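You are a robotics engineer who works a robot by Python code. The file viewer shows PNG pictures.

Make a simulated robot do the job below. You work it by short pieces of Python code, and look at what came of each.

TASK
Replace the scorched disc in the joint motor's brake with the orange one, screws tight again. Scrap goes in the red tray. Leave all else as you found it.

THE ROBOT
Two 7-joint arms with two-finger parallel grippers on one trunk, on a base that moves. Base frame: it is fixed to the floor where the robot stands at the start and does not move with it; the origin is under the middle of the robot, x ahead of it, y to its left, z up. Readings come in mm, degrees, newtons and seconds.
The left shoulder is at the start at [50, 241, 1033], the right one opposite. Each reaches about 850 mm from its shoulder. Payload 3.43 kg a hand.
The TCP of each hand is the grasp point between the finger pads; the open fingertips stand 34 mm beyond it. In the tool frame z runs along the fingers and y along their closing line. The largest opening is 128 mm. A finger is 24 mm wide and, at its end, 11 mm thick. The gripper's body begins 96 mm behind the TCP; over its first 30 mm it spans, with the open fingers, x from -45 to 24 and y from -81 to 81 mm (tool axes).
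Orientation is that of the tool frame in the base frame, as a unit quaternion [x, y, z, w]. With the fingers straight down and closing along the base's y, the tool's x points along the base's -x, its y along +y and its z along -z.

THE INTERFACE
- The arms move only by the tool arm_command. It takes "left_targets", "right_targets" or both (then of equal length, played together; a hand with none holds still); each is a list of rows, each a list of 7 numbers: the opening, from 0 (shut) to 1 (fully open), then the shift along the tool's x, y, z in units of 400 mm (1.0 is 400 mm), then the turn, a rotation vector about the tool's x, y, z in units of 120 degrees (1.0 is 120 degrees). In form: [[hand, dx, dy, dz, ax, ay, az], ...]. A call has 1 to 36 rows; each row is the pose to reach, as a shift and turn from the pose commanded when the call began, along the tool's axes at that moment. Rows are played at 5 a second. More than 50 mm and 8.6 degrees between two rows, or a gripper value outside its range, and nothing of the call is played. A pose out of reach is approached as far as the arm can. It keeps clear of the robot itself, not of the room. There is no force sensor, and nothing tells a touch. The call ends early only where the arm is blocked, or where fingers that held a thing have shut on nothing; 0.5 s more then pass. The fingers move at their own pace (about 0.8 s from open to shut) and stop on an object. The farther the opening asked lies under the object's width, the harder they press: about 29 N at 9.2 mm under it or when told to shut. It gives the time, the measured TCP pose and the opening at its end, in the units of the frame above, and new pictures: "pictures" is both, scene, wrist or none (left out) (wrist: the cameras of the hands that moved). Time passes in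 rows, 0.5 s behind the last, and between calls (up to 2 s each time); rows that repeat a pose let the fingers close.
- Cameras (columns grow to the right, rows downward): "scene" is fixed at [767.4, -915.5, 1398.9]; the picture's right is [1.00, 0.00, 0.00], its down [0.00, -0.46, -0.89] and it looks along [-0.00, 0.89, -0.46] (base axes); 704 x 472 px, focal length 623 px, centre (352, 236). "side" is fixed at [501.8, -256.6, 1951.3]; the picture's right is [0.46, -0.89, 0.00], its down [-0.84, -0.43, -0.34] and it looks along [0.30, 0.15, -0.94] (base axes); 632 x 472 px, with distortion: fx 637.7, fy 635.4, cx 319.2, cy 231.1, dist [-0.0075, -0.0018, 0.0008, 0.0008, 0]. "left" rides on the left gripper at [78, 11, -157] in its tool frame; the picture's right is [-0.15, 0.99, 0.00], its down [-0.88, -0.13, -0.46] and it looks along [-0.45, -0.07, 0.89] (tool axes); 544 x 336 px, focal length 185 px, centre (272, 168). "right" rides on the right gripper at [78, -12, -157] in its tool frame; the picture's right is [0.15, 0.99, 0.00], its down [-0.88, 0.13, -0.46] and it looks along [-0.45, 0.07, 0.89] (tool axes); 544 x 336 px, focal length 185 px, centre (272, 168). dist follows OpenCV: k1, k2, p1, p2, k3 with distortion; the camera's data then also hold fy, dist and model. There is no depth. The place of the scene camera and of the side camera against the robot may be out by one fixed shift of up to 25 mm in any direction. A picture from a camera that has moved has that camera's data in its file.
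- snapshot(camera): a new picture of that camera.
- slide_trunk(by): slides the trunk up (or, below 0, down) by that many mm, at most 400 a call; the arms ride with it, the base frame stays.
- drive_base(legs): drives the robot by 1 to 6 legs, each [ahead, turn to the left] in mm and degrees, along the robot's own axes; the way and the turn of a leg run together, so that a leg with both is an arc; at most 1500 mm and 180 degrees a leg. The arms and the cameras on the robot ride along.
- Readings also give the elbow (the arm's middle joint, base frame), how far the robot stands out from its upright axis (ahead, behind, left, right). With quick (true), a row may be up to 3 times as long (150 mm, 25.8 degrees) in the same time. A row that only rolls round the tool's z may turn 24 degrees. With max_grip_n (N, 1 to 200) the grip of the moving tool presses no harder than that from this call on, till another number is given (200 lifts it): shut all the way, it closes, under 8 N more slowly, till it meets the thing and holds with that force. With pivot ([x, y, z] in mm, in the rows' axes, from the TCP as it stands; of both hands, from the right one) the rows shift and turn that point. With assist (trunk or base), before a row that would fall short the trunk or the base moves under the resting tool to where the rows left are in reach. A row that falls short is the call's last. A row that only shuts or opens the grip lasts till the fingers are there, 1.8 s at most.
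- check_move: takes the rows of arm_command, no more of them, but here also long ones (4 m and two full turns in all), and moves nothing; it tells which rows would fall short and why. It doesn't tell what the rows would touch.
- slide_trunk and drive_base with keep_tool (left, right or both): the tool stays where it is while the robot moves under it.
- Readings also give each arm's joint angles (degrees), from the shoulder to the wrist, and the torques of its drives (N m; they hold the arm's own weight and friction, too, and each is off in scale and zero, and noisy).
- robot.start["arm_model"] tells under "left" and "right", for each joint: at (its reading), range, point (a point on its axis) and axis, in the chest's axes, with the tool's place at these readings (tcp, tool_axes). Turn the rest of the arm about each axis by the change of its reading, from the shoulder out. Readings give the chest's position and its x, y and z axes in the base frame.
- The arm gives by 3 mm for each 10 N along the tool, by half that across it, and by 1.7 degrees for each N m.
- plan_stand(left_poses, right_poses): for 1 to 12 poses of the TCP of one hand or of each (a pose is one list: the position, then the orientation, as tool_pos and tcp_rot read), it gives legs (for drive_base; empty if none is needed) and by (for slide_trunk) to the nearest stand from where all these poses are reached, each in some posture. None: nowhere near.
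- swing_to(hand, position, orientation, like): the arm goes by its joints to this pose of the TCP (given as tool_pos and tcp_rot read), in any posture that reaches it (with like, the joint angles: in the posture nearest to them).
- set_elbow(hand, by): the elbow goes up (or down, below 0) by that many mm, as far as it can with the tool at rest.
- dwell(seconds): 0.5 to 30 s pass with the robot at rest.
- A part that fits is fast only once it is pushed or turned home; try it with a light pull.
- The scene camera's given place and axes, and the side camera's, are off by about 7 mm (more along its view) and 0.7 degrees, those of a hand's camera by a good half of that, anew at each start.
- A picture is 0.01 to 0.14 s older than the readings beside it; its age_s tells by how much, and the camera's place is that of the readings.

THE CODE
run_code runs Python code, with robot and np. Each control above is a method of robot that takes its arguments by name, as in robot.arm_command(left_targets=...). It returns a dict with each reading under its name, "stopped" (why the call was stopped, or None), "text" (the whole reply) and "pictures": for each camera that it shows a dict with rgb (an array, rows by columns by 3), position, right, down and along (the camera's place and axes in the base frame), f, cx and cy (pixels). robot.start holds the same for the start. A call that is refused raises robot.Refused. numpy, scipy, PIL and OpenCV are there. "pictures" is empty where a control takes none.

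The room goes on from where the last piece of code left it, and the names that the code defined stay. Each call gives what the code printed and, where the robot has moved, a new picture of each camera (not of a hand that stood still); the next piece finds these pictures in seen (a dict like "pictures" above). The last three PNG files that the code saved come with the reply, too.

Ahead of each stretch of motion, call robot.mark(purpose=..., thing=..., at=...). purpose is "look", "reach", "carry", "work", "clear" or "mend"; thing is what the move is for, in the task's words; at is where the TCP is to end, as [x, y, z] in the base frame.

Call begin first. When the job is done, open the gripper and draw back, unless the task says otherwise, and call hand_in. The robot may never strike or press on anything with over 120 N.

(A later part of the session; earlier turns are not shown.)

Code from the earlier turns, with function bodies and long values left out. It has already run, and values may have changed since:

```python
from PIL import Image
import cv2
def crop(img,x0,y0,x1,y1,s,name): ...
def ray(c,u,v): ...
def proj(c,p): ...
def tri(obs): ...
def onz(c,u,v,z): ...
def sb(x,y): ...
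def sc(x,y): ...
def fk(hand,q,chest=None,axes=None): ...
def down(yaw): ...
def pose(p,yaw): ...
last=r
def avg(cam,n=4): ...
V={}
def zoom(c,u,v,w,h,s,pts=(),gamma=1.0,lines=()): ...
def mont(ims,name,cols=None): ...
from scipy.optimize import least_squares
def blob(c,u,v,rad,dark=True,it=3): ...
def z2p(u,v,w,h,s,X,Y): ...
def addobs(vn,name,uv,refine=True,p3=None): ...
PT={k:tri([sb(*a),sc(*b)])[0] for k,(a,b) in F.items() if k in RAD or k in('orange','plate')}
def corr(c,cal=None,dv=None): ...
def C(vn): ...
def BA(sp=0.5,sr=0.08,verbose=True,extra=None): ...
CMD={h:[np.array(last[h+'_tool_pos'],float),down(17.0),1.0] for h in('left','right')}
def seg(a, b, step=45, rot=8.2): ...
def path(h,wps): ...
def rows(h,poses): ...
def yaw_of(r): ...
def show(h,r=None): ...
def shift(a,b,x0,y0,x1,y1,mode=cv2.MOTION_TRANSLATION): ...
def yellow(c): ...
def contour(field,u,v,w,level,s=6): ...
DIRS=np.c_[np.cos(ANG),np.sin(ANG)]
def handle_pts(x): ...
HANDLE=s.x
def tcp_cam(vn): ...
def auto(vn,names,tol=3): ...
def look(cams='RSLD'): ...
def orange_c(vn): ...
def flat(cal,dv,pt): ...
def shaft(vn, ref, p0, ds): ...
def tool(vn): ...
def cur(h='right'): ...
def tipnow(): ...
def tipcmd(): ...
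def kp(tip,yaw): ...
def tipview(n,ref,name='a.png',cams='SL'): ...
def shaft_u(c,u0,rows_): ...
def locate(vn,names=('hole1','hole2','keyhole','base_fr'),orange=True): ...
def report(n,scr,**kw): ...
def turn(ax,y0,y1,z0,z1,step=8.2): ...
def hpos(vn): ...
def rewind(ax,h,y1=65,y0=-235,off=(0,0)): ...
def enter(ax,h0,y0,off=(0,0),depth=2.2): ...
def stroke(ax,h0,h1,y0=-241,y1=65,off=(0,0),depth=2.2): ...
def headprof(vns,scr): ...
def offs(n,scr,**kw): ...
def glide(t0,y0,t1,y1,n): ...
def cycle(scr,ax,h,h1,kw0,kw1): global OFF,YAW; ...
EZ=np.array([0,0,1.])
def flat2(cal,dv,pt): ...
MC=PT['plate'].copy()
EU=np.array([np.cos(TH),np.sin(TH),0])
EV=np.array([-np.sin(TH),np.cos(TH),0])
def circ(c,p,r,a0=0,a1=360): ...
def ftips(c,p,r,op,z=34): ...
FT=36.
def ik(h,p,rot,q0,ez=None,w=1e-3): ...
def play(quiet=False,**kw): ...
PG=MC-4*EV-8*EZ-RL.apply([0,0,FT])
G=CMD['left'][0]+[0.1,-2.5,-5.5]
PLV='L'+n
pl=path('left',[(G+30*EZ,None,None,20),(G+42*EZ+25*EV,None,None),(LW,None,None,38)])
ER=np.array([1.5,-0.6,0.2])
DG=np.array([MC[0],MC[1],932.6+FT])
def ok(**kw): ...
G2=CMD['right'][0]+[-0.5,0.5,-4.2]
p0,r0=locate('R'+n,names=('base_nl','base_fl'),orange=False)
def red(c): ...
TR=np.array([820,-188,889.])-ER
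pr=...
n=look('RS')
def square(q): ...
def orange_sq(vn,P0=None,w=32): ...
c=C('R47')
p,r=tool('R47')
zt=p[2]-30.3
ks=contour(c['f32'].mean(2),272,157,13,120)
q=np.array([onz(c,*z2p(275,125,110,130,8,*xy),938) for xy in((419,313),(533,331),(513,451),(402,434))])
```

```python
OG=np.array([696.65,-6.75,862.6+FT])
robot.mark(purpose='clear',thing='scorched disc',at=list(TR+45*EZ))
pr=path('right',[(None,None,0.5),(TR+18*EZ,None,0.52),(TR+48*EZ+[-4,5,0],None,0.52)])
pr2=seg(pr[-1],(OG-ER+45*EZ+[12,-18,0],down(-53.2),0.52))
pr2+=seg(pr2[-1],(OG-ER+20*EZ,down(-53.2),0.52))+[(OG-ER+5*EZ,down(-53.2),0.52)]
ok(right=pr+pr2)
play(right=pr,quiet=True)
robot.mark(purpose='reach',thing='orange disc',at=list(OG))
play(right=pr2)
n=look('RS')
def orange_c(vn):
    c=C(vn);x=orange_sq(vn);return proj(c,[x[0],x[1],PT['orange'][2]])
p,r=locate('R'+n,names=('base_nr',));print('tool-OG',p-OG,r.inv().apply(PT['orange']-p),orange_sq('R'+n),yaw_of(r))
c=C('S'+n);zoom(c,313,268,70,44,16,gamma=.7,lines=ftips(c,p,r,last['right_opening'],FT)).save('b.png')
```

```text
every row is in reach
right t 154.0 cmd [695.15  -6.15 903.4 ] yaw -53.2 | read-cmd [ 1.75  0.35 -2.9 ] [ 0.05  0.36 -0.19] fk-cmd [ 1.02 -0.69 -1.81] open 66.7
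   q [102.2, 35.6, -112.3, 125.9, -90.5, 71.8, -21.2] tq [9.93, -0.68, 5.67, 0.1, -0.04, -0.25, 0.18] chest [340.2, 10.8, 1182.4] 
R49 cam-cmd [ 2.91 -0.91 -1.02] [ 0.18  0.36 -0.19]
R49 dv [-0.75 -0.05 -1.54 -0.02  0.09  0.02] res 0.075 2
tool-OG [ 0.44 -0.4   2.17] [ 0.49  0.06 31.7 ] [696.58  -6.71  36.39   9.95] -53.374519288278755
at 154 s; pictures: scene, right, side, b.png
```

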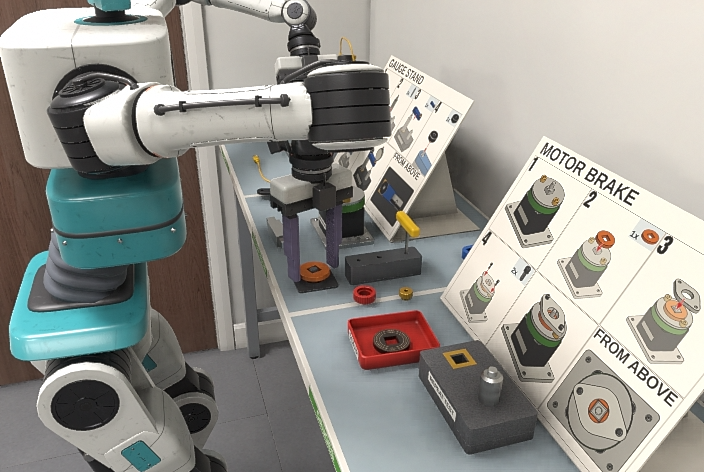

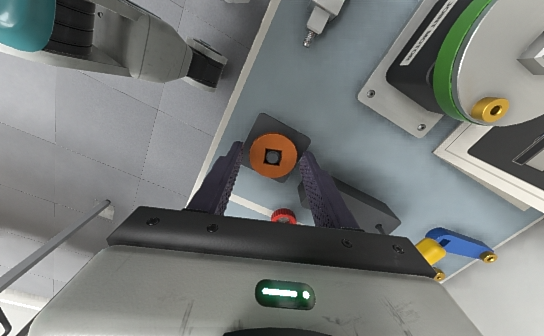

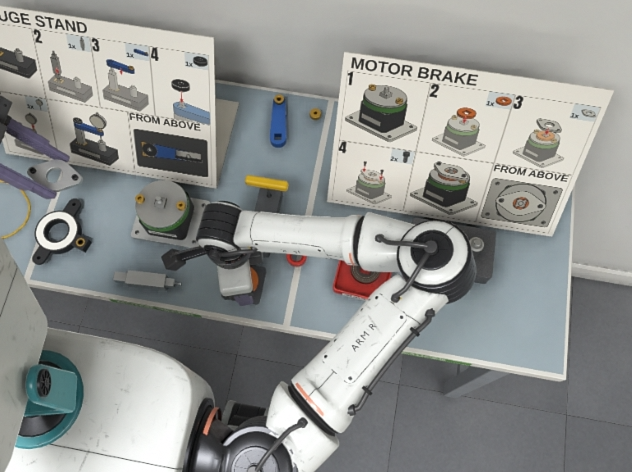

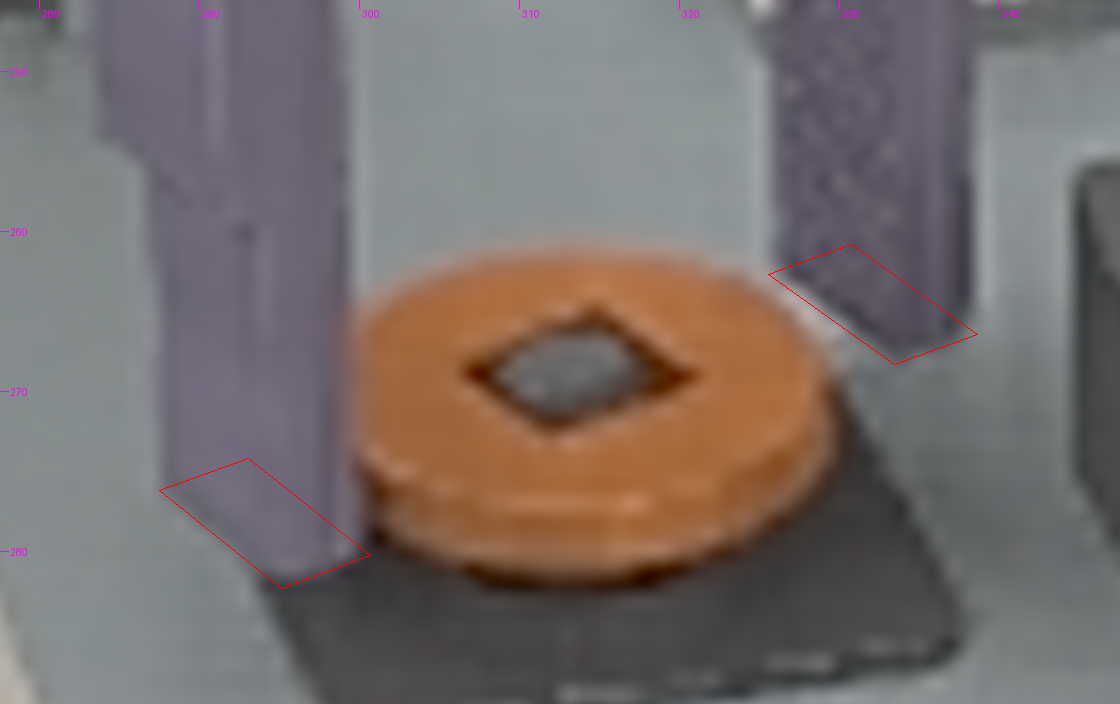

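```python
G3=CMD['right'][0]+[-0.3,0.3,-2.9]
play(right=path('right',[(G3,None,0.48),(None,None,0.0)]))
assert 50<last['right_opening']<56
n=look('RS');p0,r0=locate('R'+n,names=('base_nr','base_fr'));print('tool-OG',p0-OG)
DZ=p0[2]-PT['orange'][2];print('disc top below TCP',DZ)
HUB=np.array([740.85,174.6,939.3]);DP=HUB+DZ*EZ
ER=np.array([1.9,-0.6,0.])
robot.mark(purpose='carry',thing='orange disc',at=list(DP))
pr=path('right',[(G3+8*EZ,None,None),(G3+28*EZ,None,None),(G3+[4,16,70],-57,None),(G3+[13,52,100],-62,None,49),(DP-ER+[-4,-18,36],-72.8,None,42),(DP-ER+27*EZ,None,None),(DP-ER+20*EZ,None,None),(DP-ER+11.5*EZ,None,None,5)])
ok(right=pr);play(right=pr)
n=look('RS')
def disc_state(n):
    p,r=locate('R'+n,names=('base_nl','base_fl'),orange=False);top=p+r.apply([0,0,DZ]);x=orange_sq('R'+n,top)
    print('disc centre-hub',x[:2]-HUB[:2],'angle',x[2],'half',x[3],'height above seat',top[2]-HUB[2],'in tool',r.inv().apply([x[0],x[1],top[2]]-p))
    c=C('S'+n);mont([zoom(C('R'+n),272,150,80,80,9),zoom(c,340,188,60,44,16,gamma=.7,lines=[circ(c,HUB,27,170,370),circ(c,HUB-8*EZ,27,180,270)])],'a.png');return x
x=disc_state(n)
```

```text
right t 155.2 cmd [694.85  -5.85 900.5 ] yaw -53.2 | read-cmd [ 1.25 -2.15 -0.7 ] [ 0.26 -0.26 -0.19] fk-cmd [ 1.14 -0.59 -0.93] open 52.6
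   q [102.0, 35.5, -112.5, 126.2, -91.4, 71.6, -20.6] tq [9.56, -0.85, 5.58, -0.1, 0.04, -0.15, 0.22] chest [340.2, 10.9, 1182.3] 
R50 cam-cmd [ 3.11 -0.52 -0.36] [ 0.25 -0.18 -0.19]
R50 dv [-0.49 -0.37 -1.38 -0.03  0.02  0.07] res 0.51 3
tool-OG [ 0.83 -0.02  0.17]
disc top below TCP 29.703413811259225
every row is in reach
right t 158.0 cmd [738.95 175.2  980.5 ] yaw -72.8 | read-cmd [ 0.95 -0.6   0.5 ] [-0.09  0.07  0.05] fk-cmd [ 0.33 -1.11  0.69] open 52.6
   q [106.1, 4.5, -103.2, 86.0, -72.8, 79.7, -12.1] tq [12.27, 0.9, 6.34, -1.57, -0.05, -0.24, 0.25] chest [340.7, 10.2, 1183.2] 
R51 cam-cmd [ 0.17 -1.47  0.62] [ 0.08  0.13 -0.05]
R51 dv [ 0.51  0.18 -0.47  0.02 -0.04  0.04] res 0.135 2
disc centre-hub [-2.02 -0.36] angle 17.7527377006337 half 9.89250968353037 height above seat 11.651574461720884 in tool [ 0.45 -0.82 29.71]
at 158 s; pictures: scene, right, side, a.png
```

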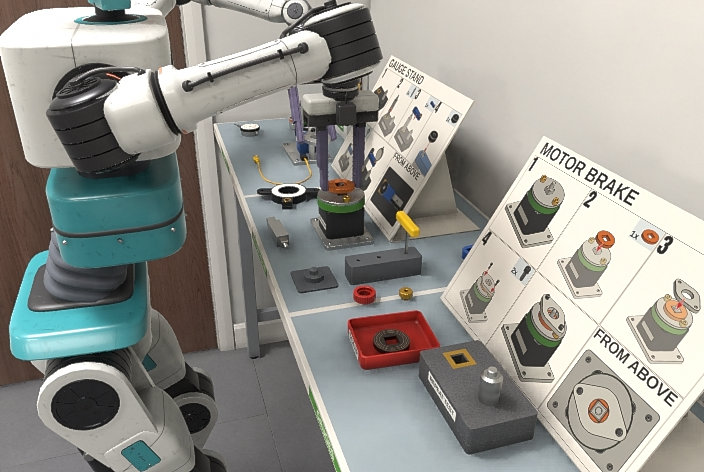

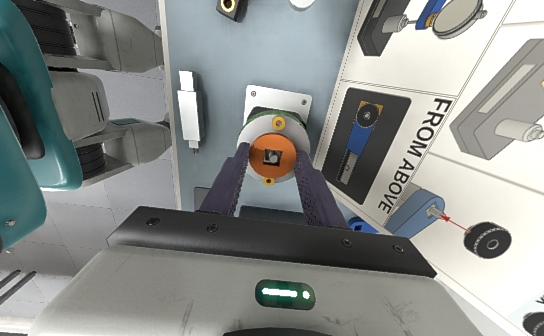

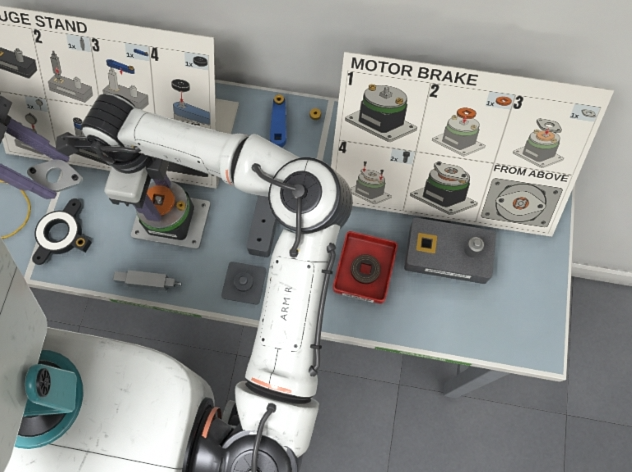

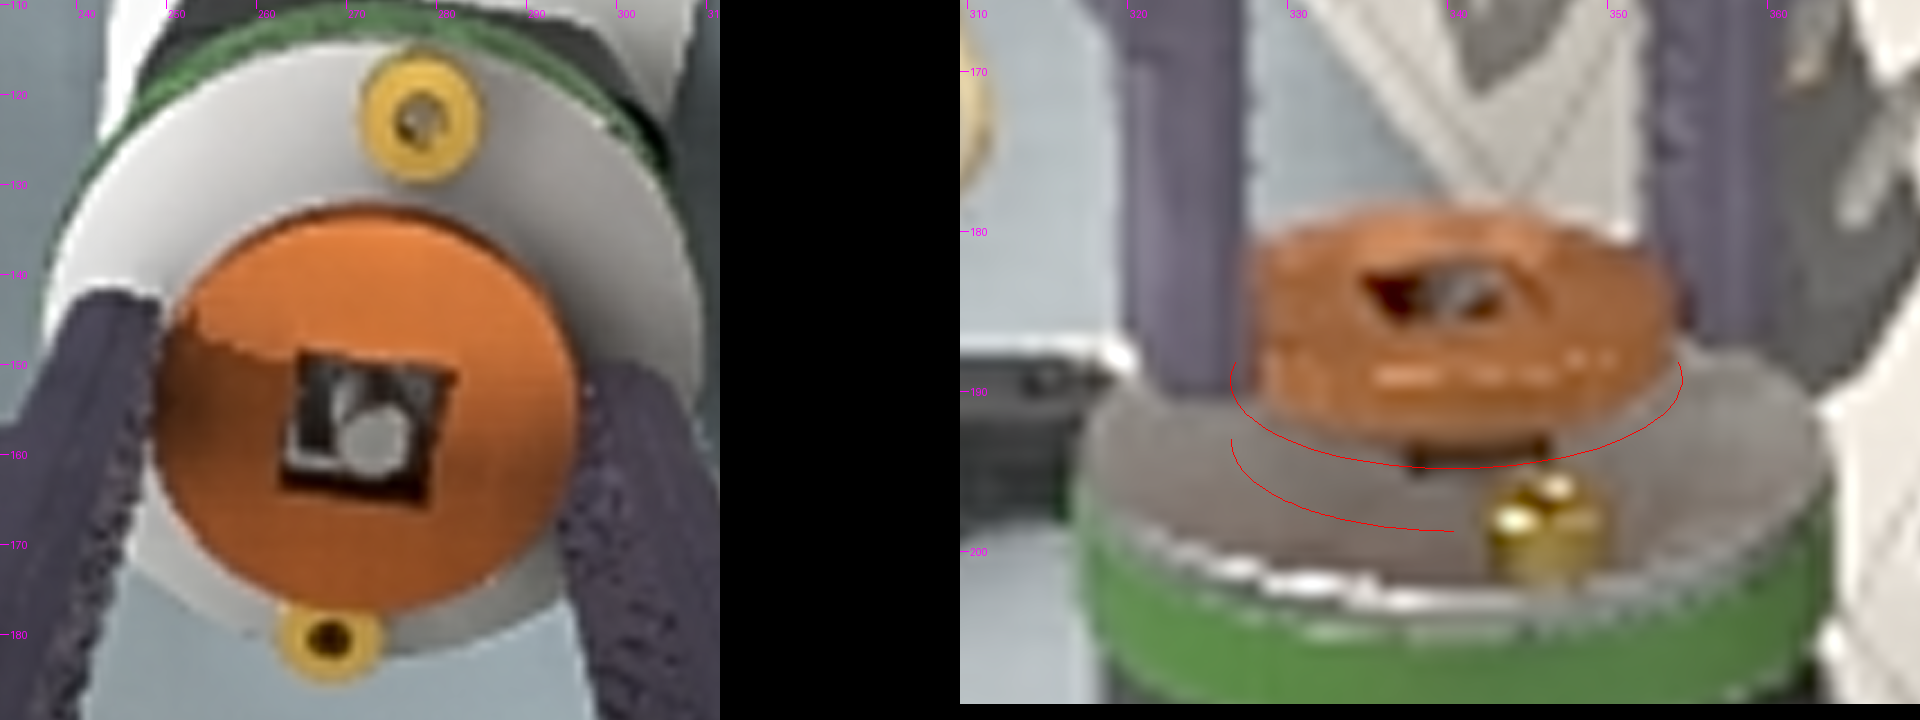

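```python
G4=CMD['right'][0]+[1.4,0.4,0]
robot.mark(purpose='work',thing='orange disc',at=list(DP))
play(right=path('right',[(G4-1.5*EZ,-73.1,None),(G4-13*EZ,None,None,2.5)]))
n=look('RS');x=disc_state(n)
```

```text
right t 159.3 cmd [740.35 175.6  967.5 ] yaw -73.1 | read-cmd [-0.15  0.4   2.2 ] [ 0.    0.   -0.23] fk-cmd [ 0.54 -1.73  2.5 ] open 52.6
   q [105.1, 4.4, -104.1, 86.0, -73.8, 78.6, -11.5] tq [10.77, 0.43, 5.17, -1.45, -0.29, -0.44, 0.25] chest [340.4, 10.0, 1183.3] 
R52 cam-cmd [ 0.88 -1.06  2.21] [ 0.06  0.02 -0.15]
R52 dv [ 0.19 -0.24  0.05 -0.02 -0.02  0.02] res 0.06 2
disc centre-hub [-0.07 -1.17] angle 21.934514845878937 half 10.930552073601955 height above seat 0.7964938334783938 in tool [-0.6  -0.92 29.7 ]
at 159 s; pictures: scene, right, side, a.png
```

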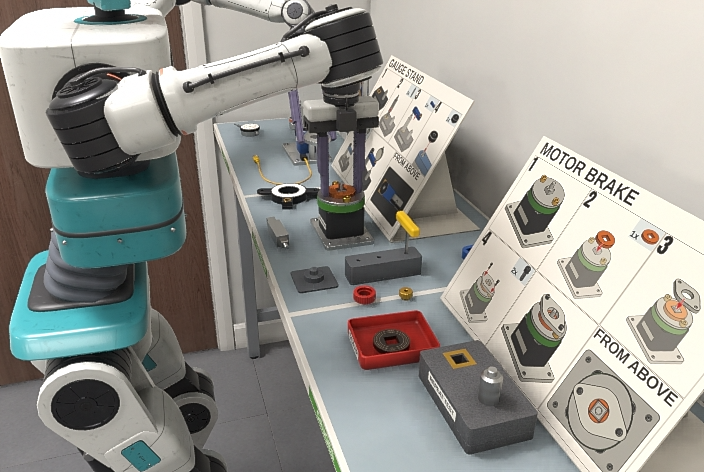

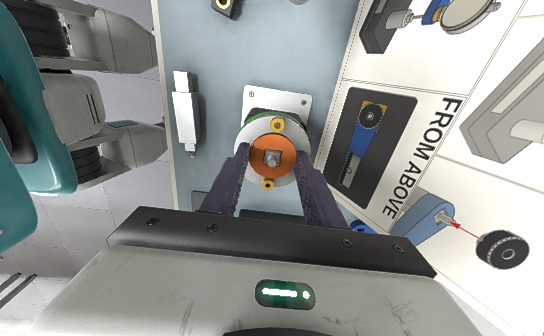

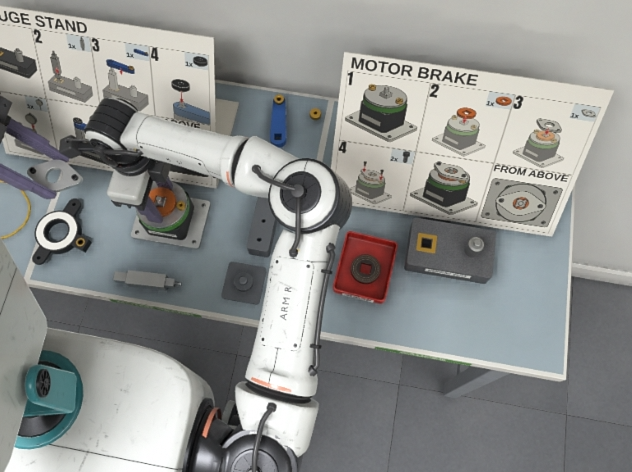

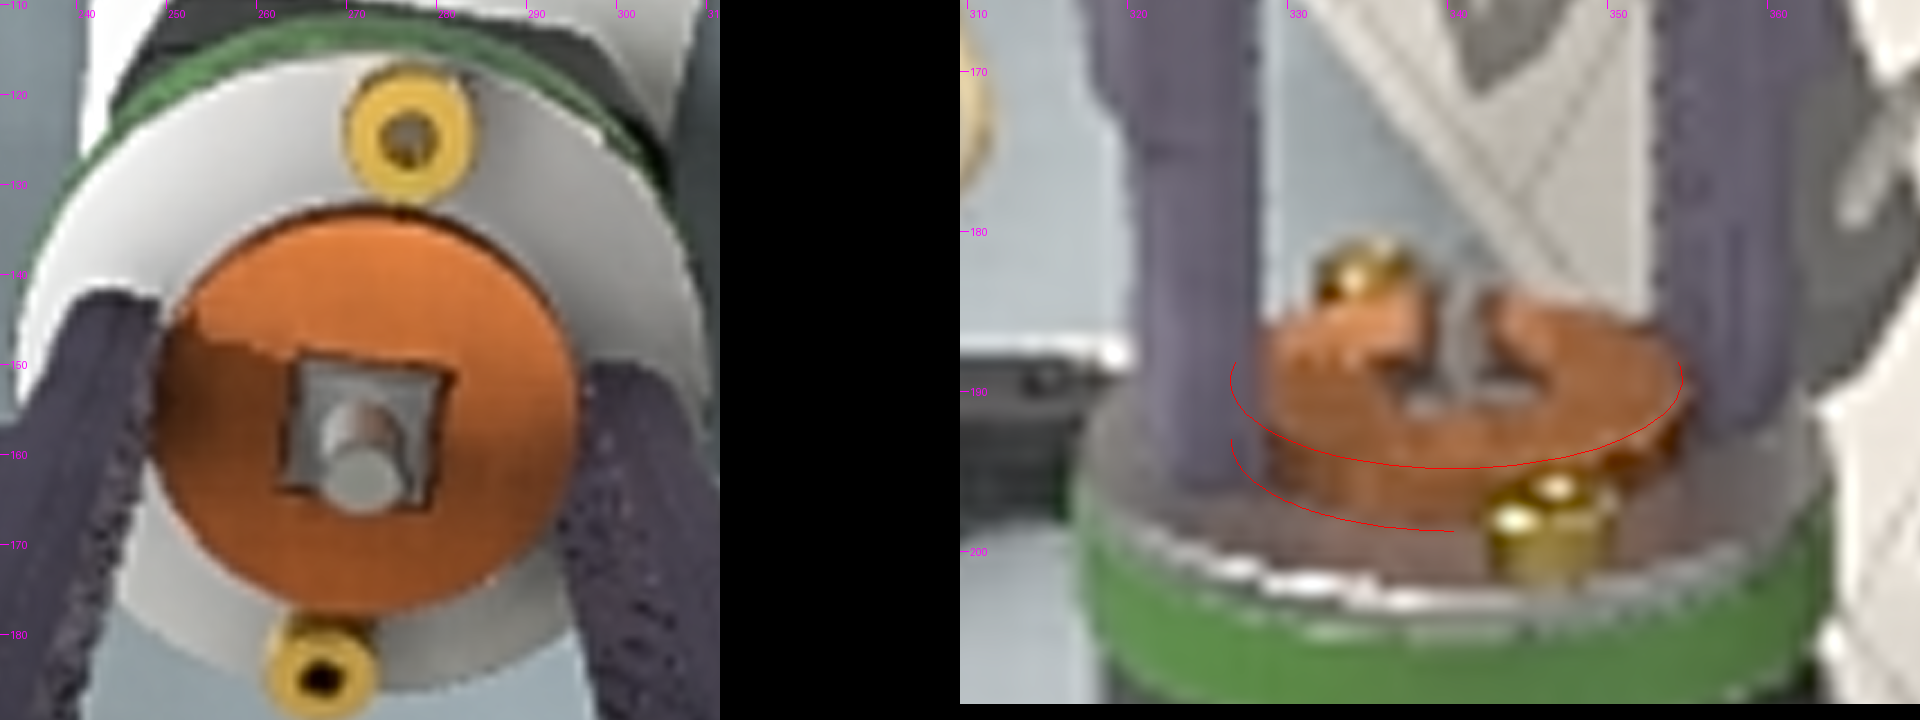

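```python
G5=CMD['right'][0]
robot.mark(purpose='clear',thing='orange disc',at=list(G5+45*EZ-45*EV))
play(right=path('right',[(G5+2*EZ,None,0.5),(G5+14*EZ,None,0.52),(G5+38*EZ,None,None),(G5+45*EZ-45*EV+15*EU,None,0.5,49)]))
n=look('RS');NEWV=n
p,r=locate('R'+n,names=('base_nl','base_fl'),orange=False)
c=C('S'+n);mont([zoom(C('R'+n),265,110,80,80,8),zoom(c,340,190,56,40,12,gamma=.7,lines=[circ(c,HUB,27),circ(c,HUB-8*EZ,27,180,270)]),zoom(V['S45'],340,190,56,40,12,gamma=.7,lines=[circ(c,HUB,27),circ(c,HUB-8*EZ,27,180,270)])],'a.png')
ER=np.array([0.9,-1.2,0.])
KG=np.array([856.4,26.3,941.0])
pr=path('right',[(KG-ER+65*EZ,-72.9,0.4),(KG-ER+35*EZ,None,0.3),(KG-ER+8*EZ,None,0.25)])
pl=path('left',[(G+42*EZ+25*EV,None,None,38),(G+28*EZ+[0.8,0.8,0],None,None),(G+18*EZ+[1.2,1.2,0],None,None),(G+9*EZ+[1.4,1.4,0],None,None,5)])
ok(left=pl,right=pr)
robot.mark(purpose='carry',thing='brake plate',at=list(PG))
play(left=pl,right=pr)
n=look()
p,r=locate('L'+n,names=('base_nl','base_fl'),orange=False);print('vs grasp',p-tool(PLV)[0])
mont([zoom(V[v],270,140,100,100,8) for v in('L44','L'+n)],'b.png')
mont([zoom(V['S'+n],340,186,56,44,16,gamma=.7),zoom(V['D'+n],158,200,70,56,12)],'c.png')
```

```text
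right t 160.9 cmd [ 767.87  136.96 1012.5 ] yaw -73.1 | read-cmd [ 0.03 -1.16  1.  ] [ 0.09 -0.07 -0.23] fk-cmd [-0.48 -1.66  1.51] open 64.0
   q [108.7, 12.1, -101.4, 88.7, -71.5, 83.3, -16.0] tq [12.88, -0.41, 6.32, -2.19, 0.03, -0.1, 0.22] chest [340.8, 9.9, 1183.2] 
R53 cam-cmd [-0.55 -2.19  1.2 ] [ 0.14  0.03 -0.28]
R53 dv [ 0.63  0.36  0.19  0.04 -0.07  0.  ] res 0.075 2
every row is in reach
left t 162.8 cmd [736.59 188.37 976.84] yaw -73.0 | read-cmd [-1.09 -1.47  0.56] [-0.41 -0.02 -0.17] fk-cmd [ 0.01 -1.1  -0.71] open 57.0
   q [-59.4, 145.8, 50.8, 109.2, 131.5, -38.7, -42.9] tq [16.91, -0.33, 6.77, -1.35, 0.31, 0.33, -0.11] chest [341.4, 11.0, 1182.9] 
right t 162.8 cmd [855.5  27.5 949. ] yaw -72.9 | read-cmd [-0.1 -0.4 -1.3] [0.23 0.12 0.15] fk-cmd [ 1.23 -0.61 -2.57] open 31.7
   q [102.9, 29.1, -108.3, 89.9, -78.3, 78.2, -32.3] tq [13.28, -0.64, 6.65, -1.32, 0.06, -0.16, 0.2] chest [341.4, 11.0, 1182.9] 
R54 cam-cmd [ 1.42 -0.29 -1.73] [0.26 0.2  0.04]
L54 cam-cmd [-1.13 -2.81  1.14] [-0.44 -0.08 -0.04]
L54 dv [ 1.05  1.41 -0.42  0.1  -0.06  0.05] res 0.03 2
vs grasp [ 1.12 -0.65  6.96]
at 163 s; pictures: scene, right, left, side, b.png, c.png
```

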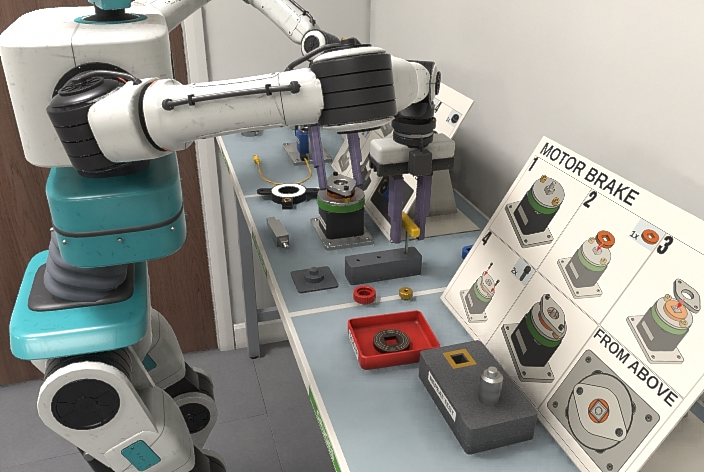

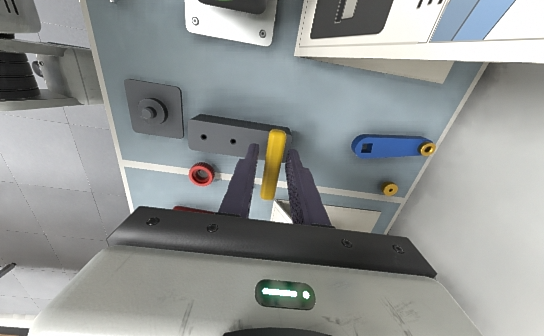

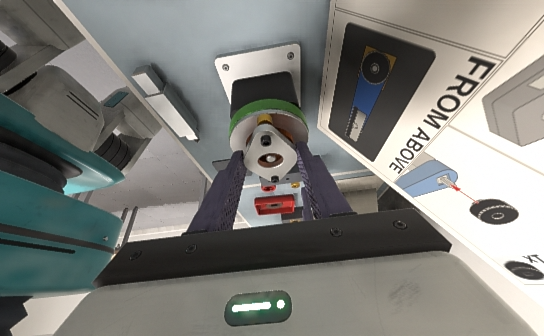

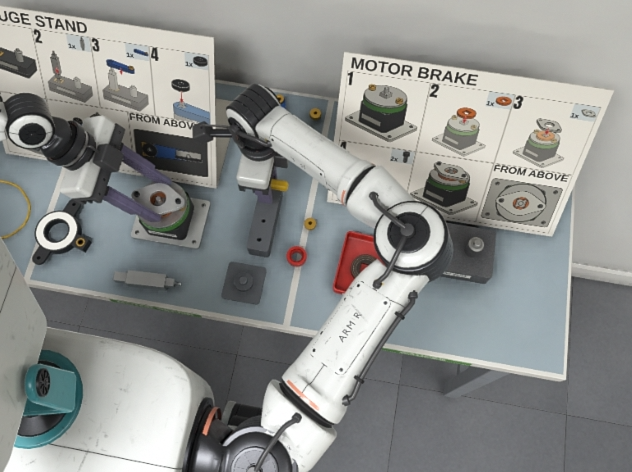

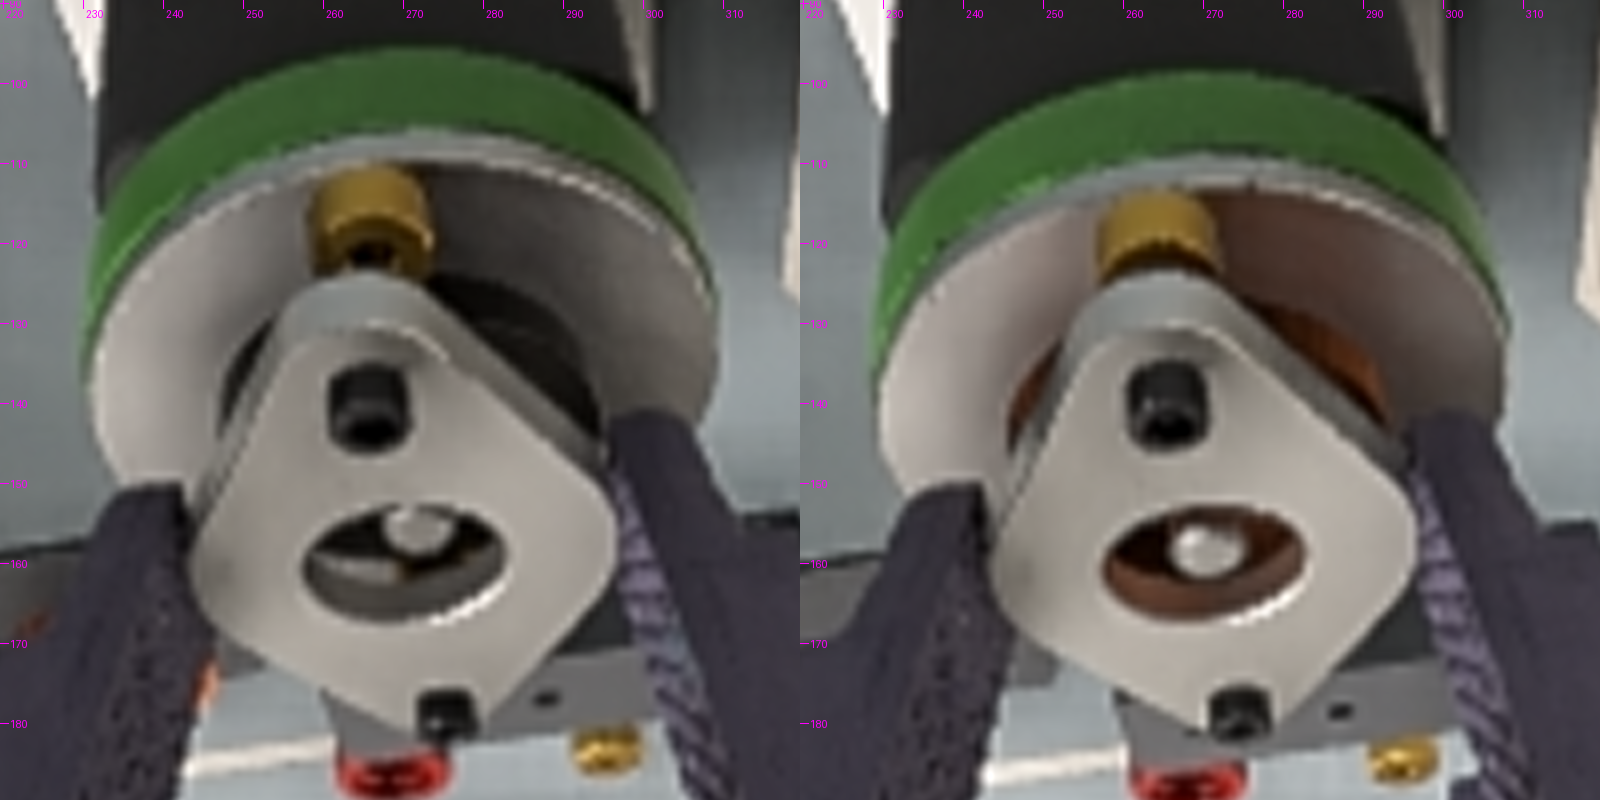

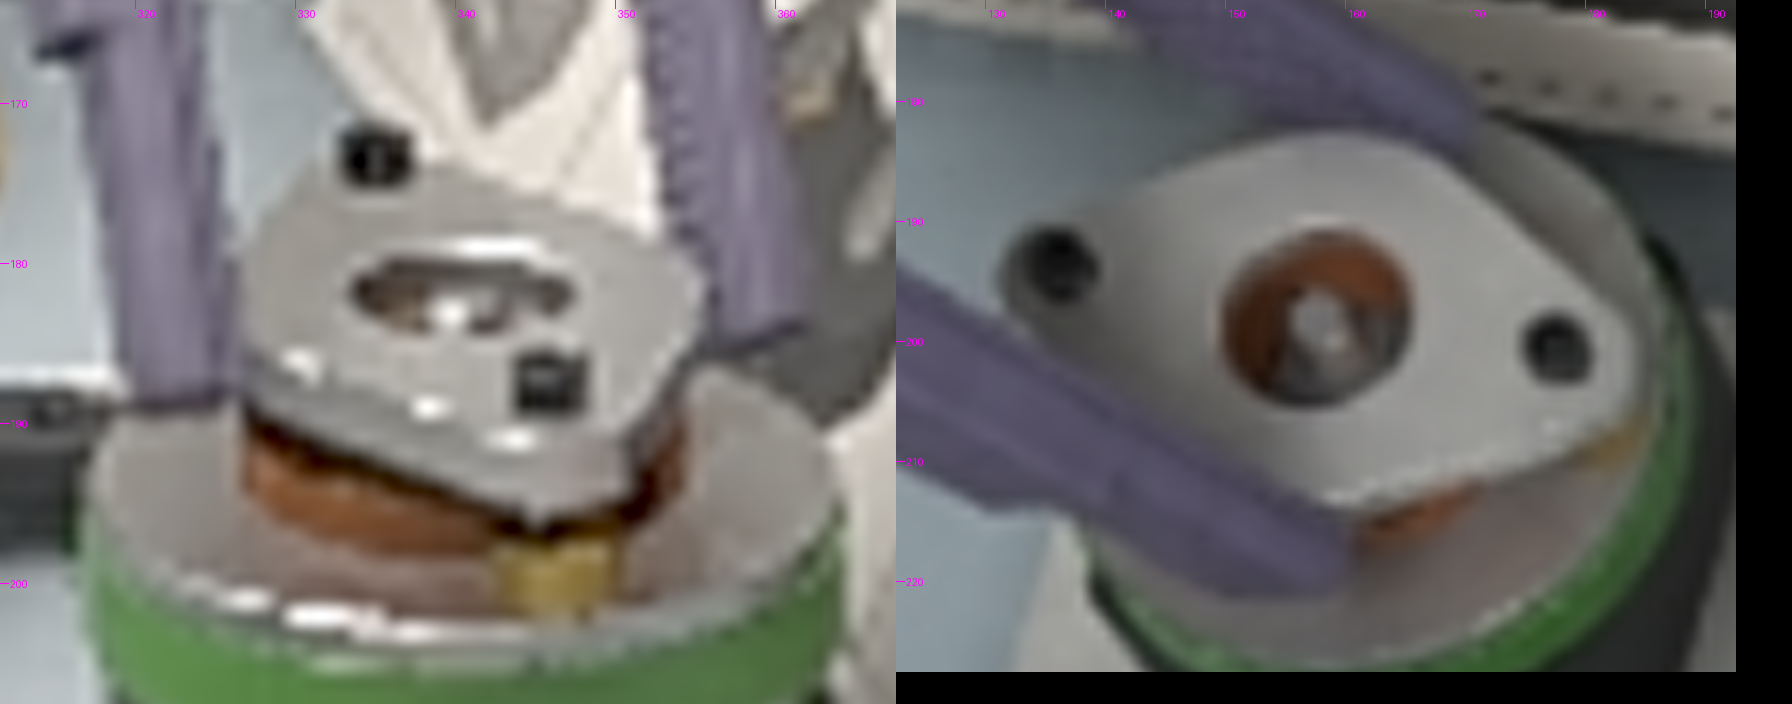

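```python
def heads(n,cams,dz,verbose=True):
    out={}
    for s in('screwL','screwR'):
        obs=[]
        for k in cams:
            c=C(k+n);P0=PT[s]+dz*EZ;uv=proj(c,P0);rad=5.2*c['f']/((P0-c['position'])@c['along']);b=blob(c,*uv,rad if k!='S' else 2.1)
            if k in'SD':
                c0=C(k+'0');u0=proj(c0,PT[s]);b=b-(blob(c0,*u0,rad if k!='S' else 2.1)-u0)
            obs.append((c,*b))
            if verbose:print('   ',s,k,b,onz(c,*b,P0[2])-P0)
        if len(obs)>1:
            p,e=tri(obs);print(s,p-PT[s],e);out[s]=p-PT[s]
    return out
heads('54','SDL',7.0)
p,r=locate('R54',names=('hole1','hole2','brass2','base_fr'),orange=False);print('right vs first grasp',p-tool('R2')[0],r.inv().apply(PT['keyhole']-p))
for vn in('R2','R40','R54'):
    c=C(vn);p,r=tool(vn);k=contour(yellow(c),275,165,45,35)[0];sp=(k@DIRS.T).max(0)
    s=least_squares(lambda x:(proj(c,handle_pts([x[0],x[1],939.8,x[2],*HANDLE[4:]]))@DIRS.T).max(0)+x[3]-sp,[856,26,17,0],loss='soft_l1',f_scale=.3);print(vn,s.x,r.inv().apply([*s.x[:2],939.8]-p))
Image.open('a.png').save('d.png')
```

```text
screwL S [335.03 173.17] [-0.33  0.9   0.  ]
    screwL D [135.73 194.33] [-1.63 -0.3   0.  ]
    screwL L [265.85 139.34] [ 0.27 -0.42  0.  ]
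screwL [-0.57 -0.12  7.2 ] [0.3, 1.1, 0.8]
    screwR S [345.88 187.32] [-0.32  1.34  0.  ]
    screwR D [177.7  200.64] [-0.5   0.71 -0.  ]
    screwR L [274.31 179.84] [-0.24 -2.45  0.  ]
screwR [-0.62 -0.05  8.  ] [0.5, 0.4, 0.4]
R54 dv [ 0.   -0.57  0.73 -0.04  0.04 -0.01] res 0.12 4
right vs first grasp [-0.33  1.83  7.03] [-0.07 -0.61 65.31]
R2 [856.38  26.95  18.     0.49] [ 2.39 -0.05  1.2 ]
R40 [856.42  26.3   17.93   0.55] [2.35 0.02 2.15]
R54 [856.04  26.46  17.2    0.66] [ 0.13 -0.73  8.23]
at 163 s; pictures: none, as the robot has not moved
```

```python
GL=CMD['left'][0]+[0.5,0.1,0]
KEYCMD=CMD['right'][0]-0.6*EU-7*EZ
pl=path('left',[(GL-1*EZ,None,None),(GL-8.7*EZ,None,None,2)])
pr=path('right',[(KEYCMD,None,0.22,4)])
play(left=pl,right=pr)
n=look()
p,r=locate('L'+n,names=('base_nl','base_fl'),orange=False);print('vs grasp',p-tool(PLV)[0])
mont([zoom(V[v],270,150,70,80,9) for v in('L42','L43','L'+n)],'b.png')
mont([zoom(V['S40'],340,186,50,40,12,gamma=.7),zoom(V['S'+n],340,186,50,40,12,gamma=.7),zoom(V['D38'],158,200,60,48,10),zoom(V['D'+n],158,200,60,48,10)],'c.png',2)
p,r=locate('R'+n,names=('hole1','hole2','brass2','base_fr'),orange=False);print('right vs first grasp',p-tool('R2')[0],r.inv().apply(PT['keyhole']-p))
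```

```text
left t 164.0 cmd [737.09 188.47 968.14] yaw -73.0 | read-cmd [-0.39 -1.77  2.06] [-0.41 -0.02 -0.17] fk-cmd [-0.1  -1.26  0.85] open 57.0
   q [-60.2, 146.0, 50.4, 109.2, 130.8, -37.7, -42.9] tq [15.51, -0.1, 6.28, -1.23, 0.2, 0.32, -0.11] chest [341.4, 11.0, 1182.9] 
right t 164.0 cmd [854.93  27.32 942.  ] yaw -72.9 | read-cmd [ 1.77  0.28 -1.1 ] [0.23 0.12 0.15] fk-cmd [ 1.62  0.24 -1.38] open 27.8
   q [102.3, 29.0, -108.5, 89.9, -78.8, 77.6, -32.2] tq [13.28, -1.15, 6.42, -1.13, 0.07, -0.14, 0.2] chest [341.4, 11.0, 1182.9] 
R55 cam-cmd [ 3.26 -0.86 -0.49] [0.3  0.19 0.09]
L55 cam-cmd [-1.81 -1.32  1.85] [-0.37 -0.21 -0.08]
L55 dv [ 0.89  0.16  0.22 -0.01 -0.03  0.11] res 0.135 2
vs grasp [ 0.86 -0.47 -0.14]
R55 dv [-1.53  0.06 -0.07 -0.03 -0.   -0.07] res 0.18 4
right vs first grasp [-0.56  1.71  0.48] [-0.04 -0.44 58.76]
at 164 s; pictures: scene, right, left, side, b.png, c.png
```

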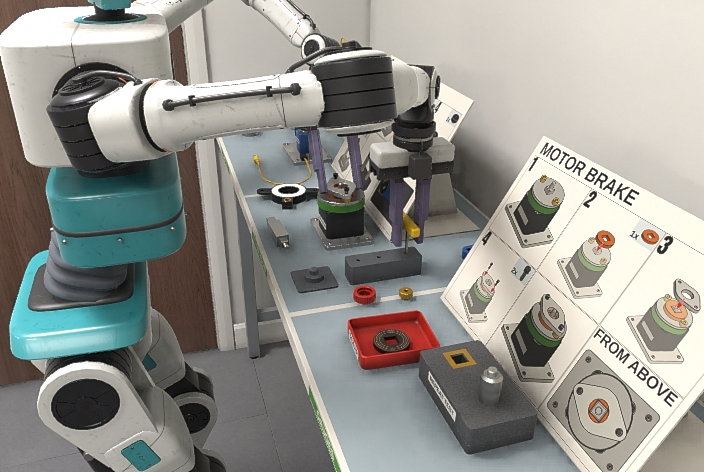

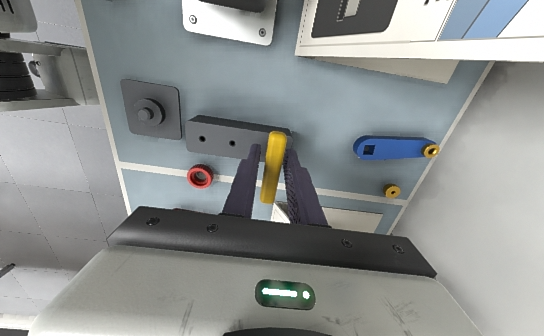

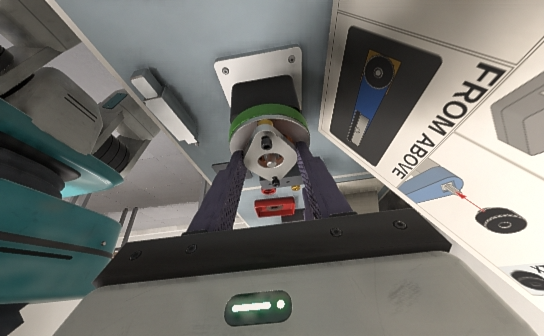

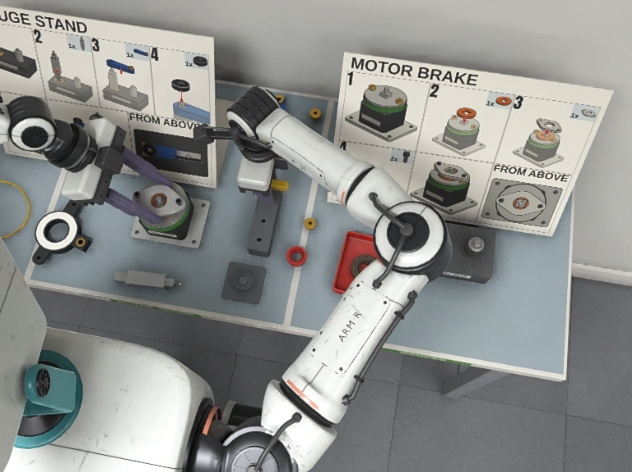

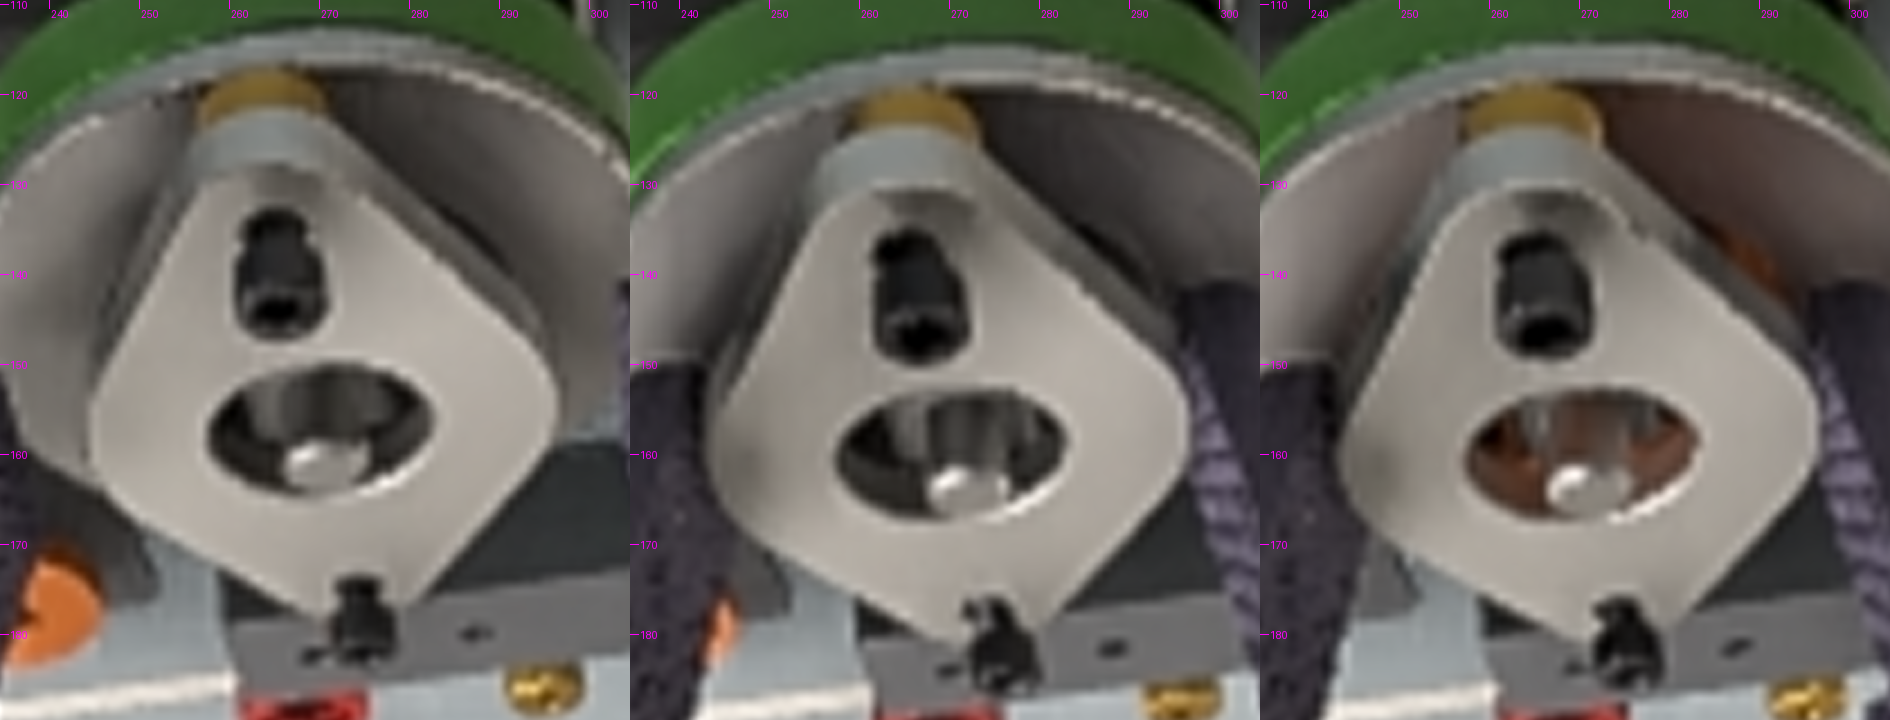

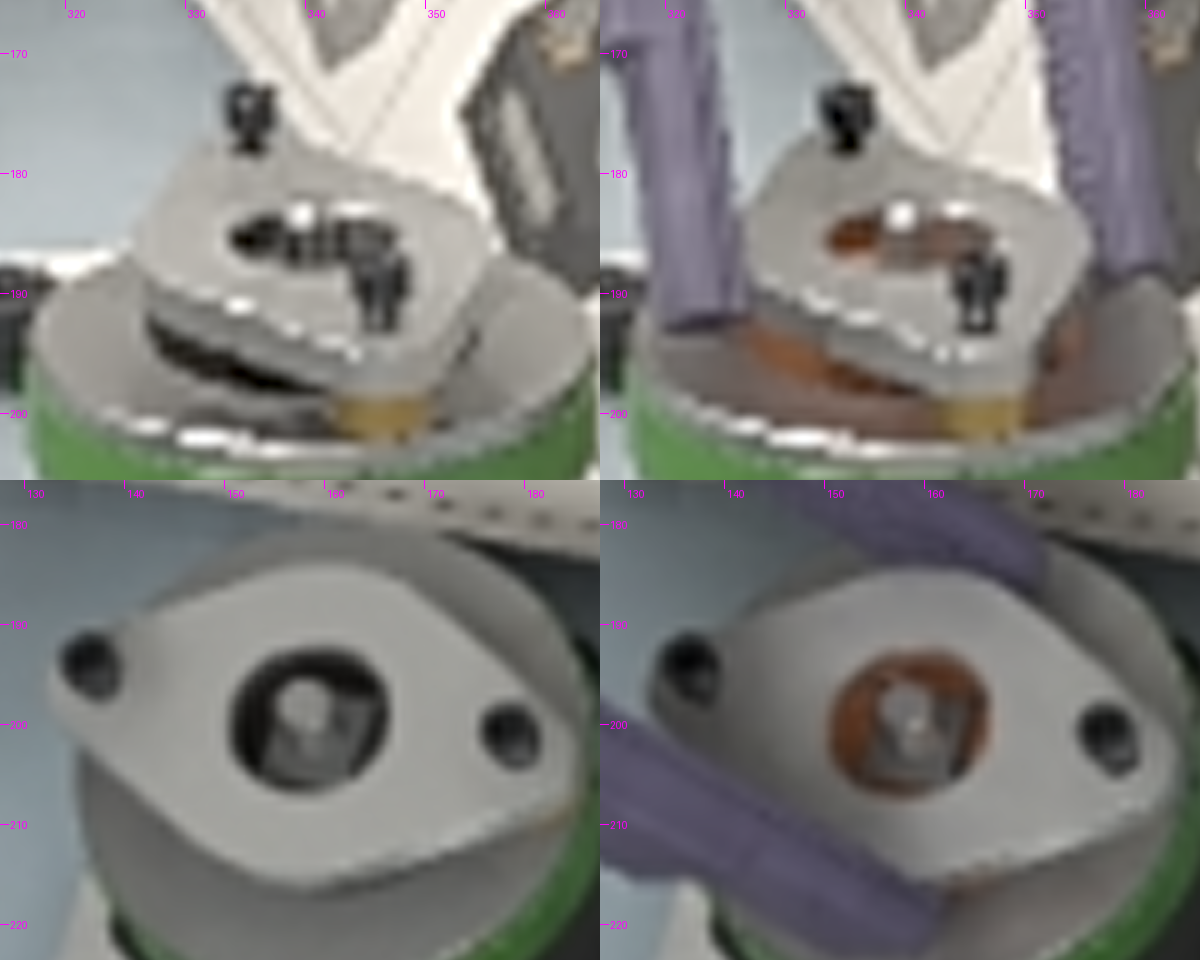

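```python
GL=CMD['left'][0];LW2=GL+200*EV+70*EZ-20*EU
pl=path('left',[(GL+0.5*EZ,None,0.56),(GL+12*EZ+4*EV,None,0.62),(GL+38*EZ+25*EV,None,0.75),(LW2,None,1.0,45)])
pr=path('right',[(CMD['right'][0]-0.3*EU,None,0.0)])
ok(left=pl,right=pr)
robot.mark(purpose='clear',thing='brake plate',at=list(LW2))
play(left=pl,right=pr)
n=look();KV='R'+n;KEYCMD=CMD['right'][0].copy()
p,r=locate('R'+n,names=('hole1','hole2','brass2','base_fr'),orange=False);print('keyhole in tool',r.inv().apply(PT['keyhole']-p))
for vn in('R2',KV):
    c=C(vn);p,r=tool(vn);k=contour(yellow(c),275,165,45,35)[0];sp=(k@DIRS.T).max(0)
    s=least_squares(lambda x:(proj(c,handle_pts([x[0],x[1],939.8,x[2],*HANDLE[4:]]))@DIRS.T).max(0)+x[3]-sp,[856,26,17,0],loss='soft_l1',f_scale=.3);print(vn,s.x,r.inv().apply([*s.x[:2],939.8]-p),hpos(vn))
mont([zoom(V['S40'],340,186,50,40,14,gamma=.7),zoom(V['S'+n],340,186,50,40,14,gamma=.7),zoom(V['D38'],158,200,60,44,12),zoom(V['D'+n],158,200,60,44,12)],'c.png',2)
for s in('screwL','screwR'):
    for a,b in(('S40','S'+n),('D38','D'+n)):
        c=C(a);P0=PT[s]+5*EZ;uv=proj(c,P0);rad=2.1 if a[0]=='S' else 3.1
        print(s,a,uv,blob(C(a),*uv,rad),blob(C(b),*uv,rad))
```

```text
every row is in reach
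left t 166.3 cmd [ 659.42  373.86 1038.14] yaw -73.0 | read-cmd [-5.62 -3.46 -1.44] [-0.28 -0.39 -0.07] fk-cmd [-4.85 -2.42 -1.48] open 128.0
   q [-44.2, 110.8, 46.1, 110.2, 130.4, -68.6, -62.0] tq [11.26, 5.26, 6.92, -1.31, 0.39, 0.17, -0.09] chest [341.4, 10.9, 1182.9] 
right t 166.3 cmd [854.64  27.24 942.  ] yaw -72.9 | read-cmd [ 1.86  0.26 -0.9 ] [ 0.23  0.12 -0.01] fk-cmd [ 1.32  0.28 -1.45] open 15.1
   q [102.3, 29.0, -108.5, 90.0, -78.8, 77.6, -32.2] tq [13.16, -1.0, 6.53, -1.34, 0.11, -0.02, 0.18] chest [341.4, 10.9, 1182.9] 
R56 cam-cmd [ 3.38 -0.9  -0.31] [0.33 0.17 0.07]
L56 cam-cmd [-4.66 -3.04  0.29] [-0.42 -0.45 -0.01]
R56 dv [-1.41  0.1  -0.05 -0.02  0.03 -0.08] res 0.09 4
keyhole in tool [-0.08 -0.3  58.92]
R2 [856.38  26.95  18.     0.49] [ 2.39 -0.05  1.2 ] [277.14 128.33 268.36 202.5 ]
R56 [856.28  26.87  18.07   0.47] [0.54 0.01 1.84] [276.79 130.17 268.2  203.67]
screwL S40 [335.2 174.3] [335.34 175.39] [335.13 175.33]
screwL D38 [136.41 193.93] [136.74 194.04] [136.66 194.18]
screwR S40 [346.05 188.6 ] [345.86 188.46] [345.93 188.82]
screwR D38 [178.45 201.02] [178.83 200.92] [178.55 201.13]
at 166 s; pictures: scene, right, left, side, c.png
```

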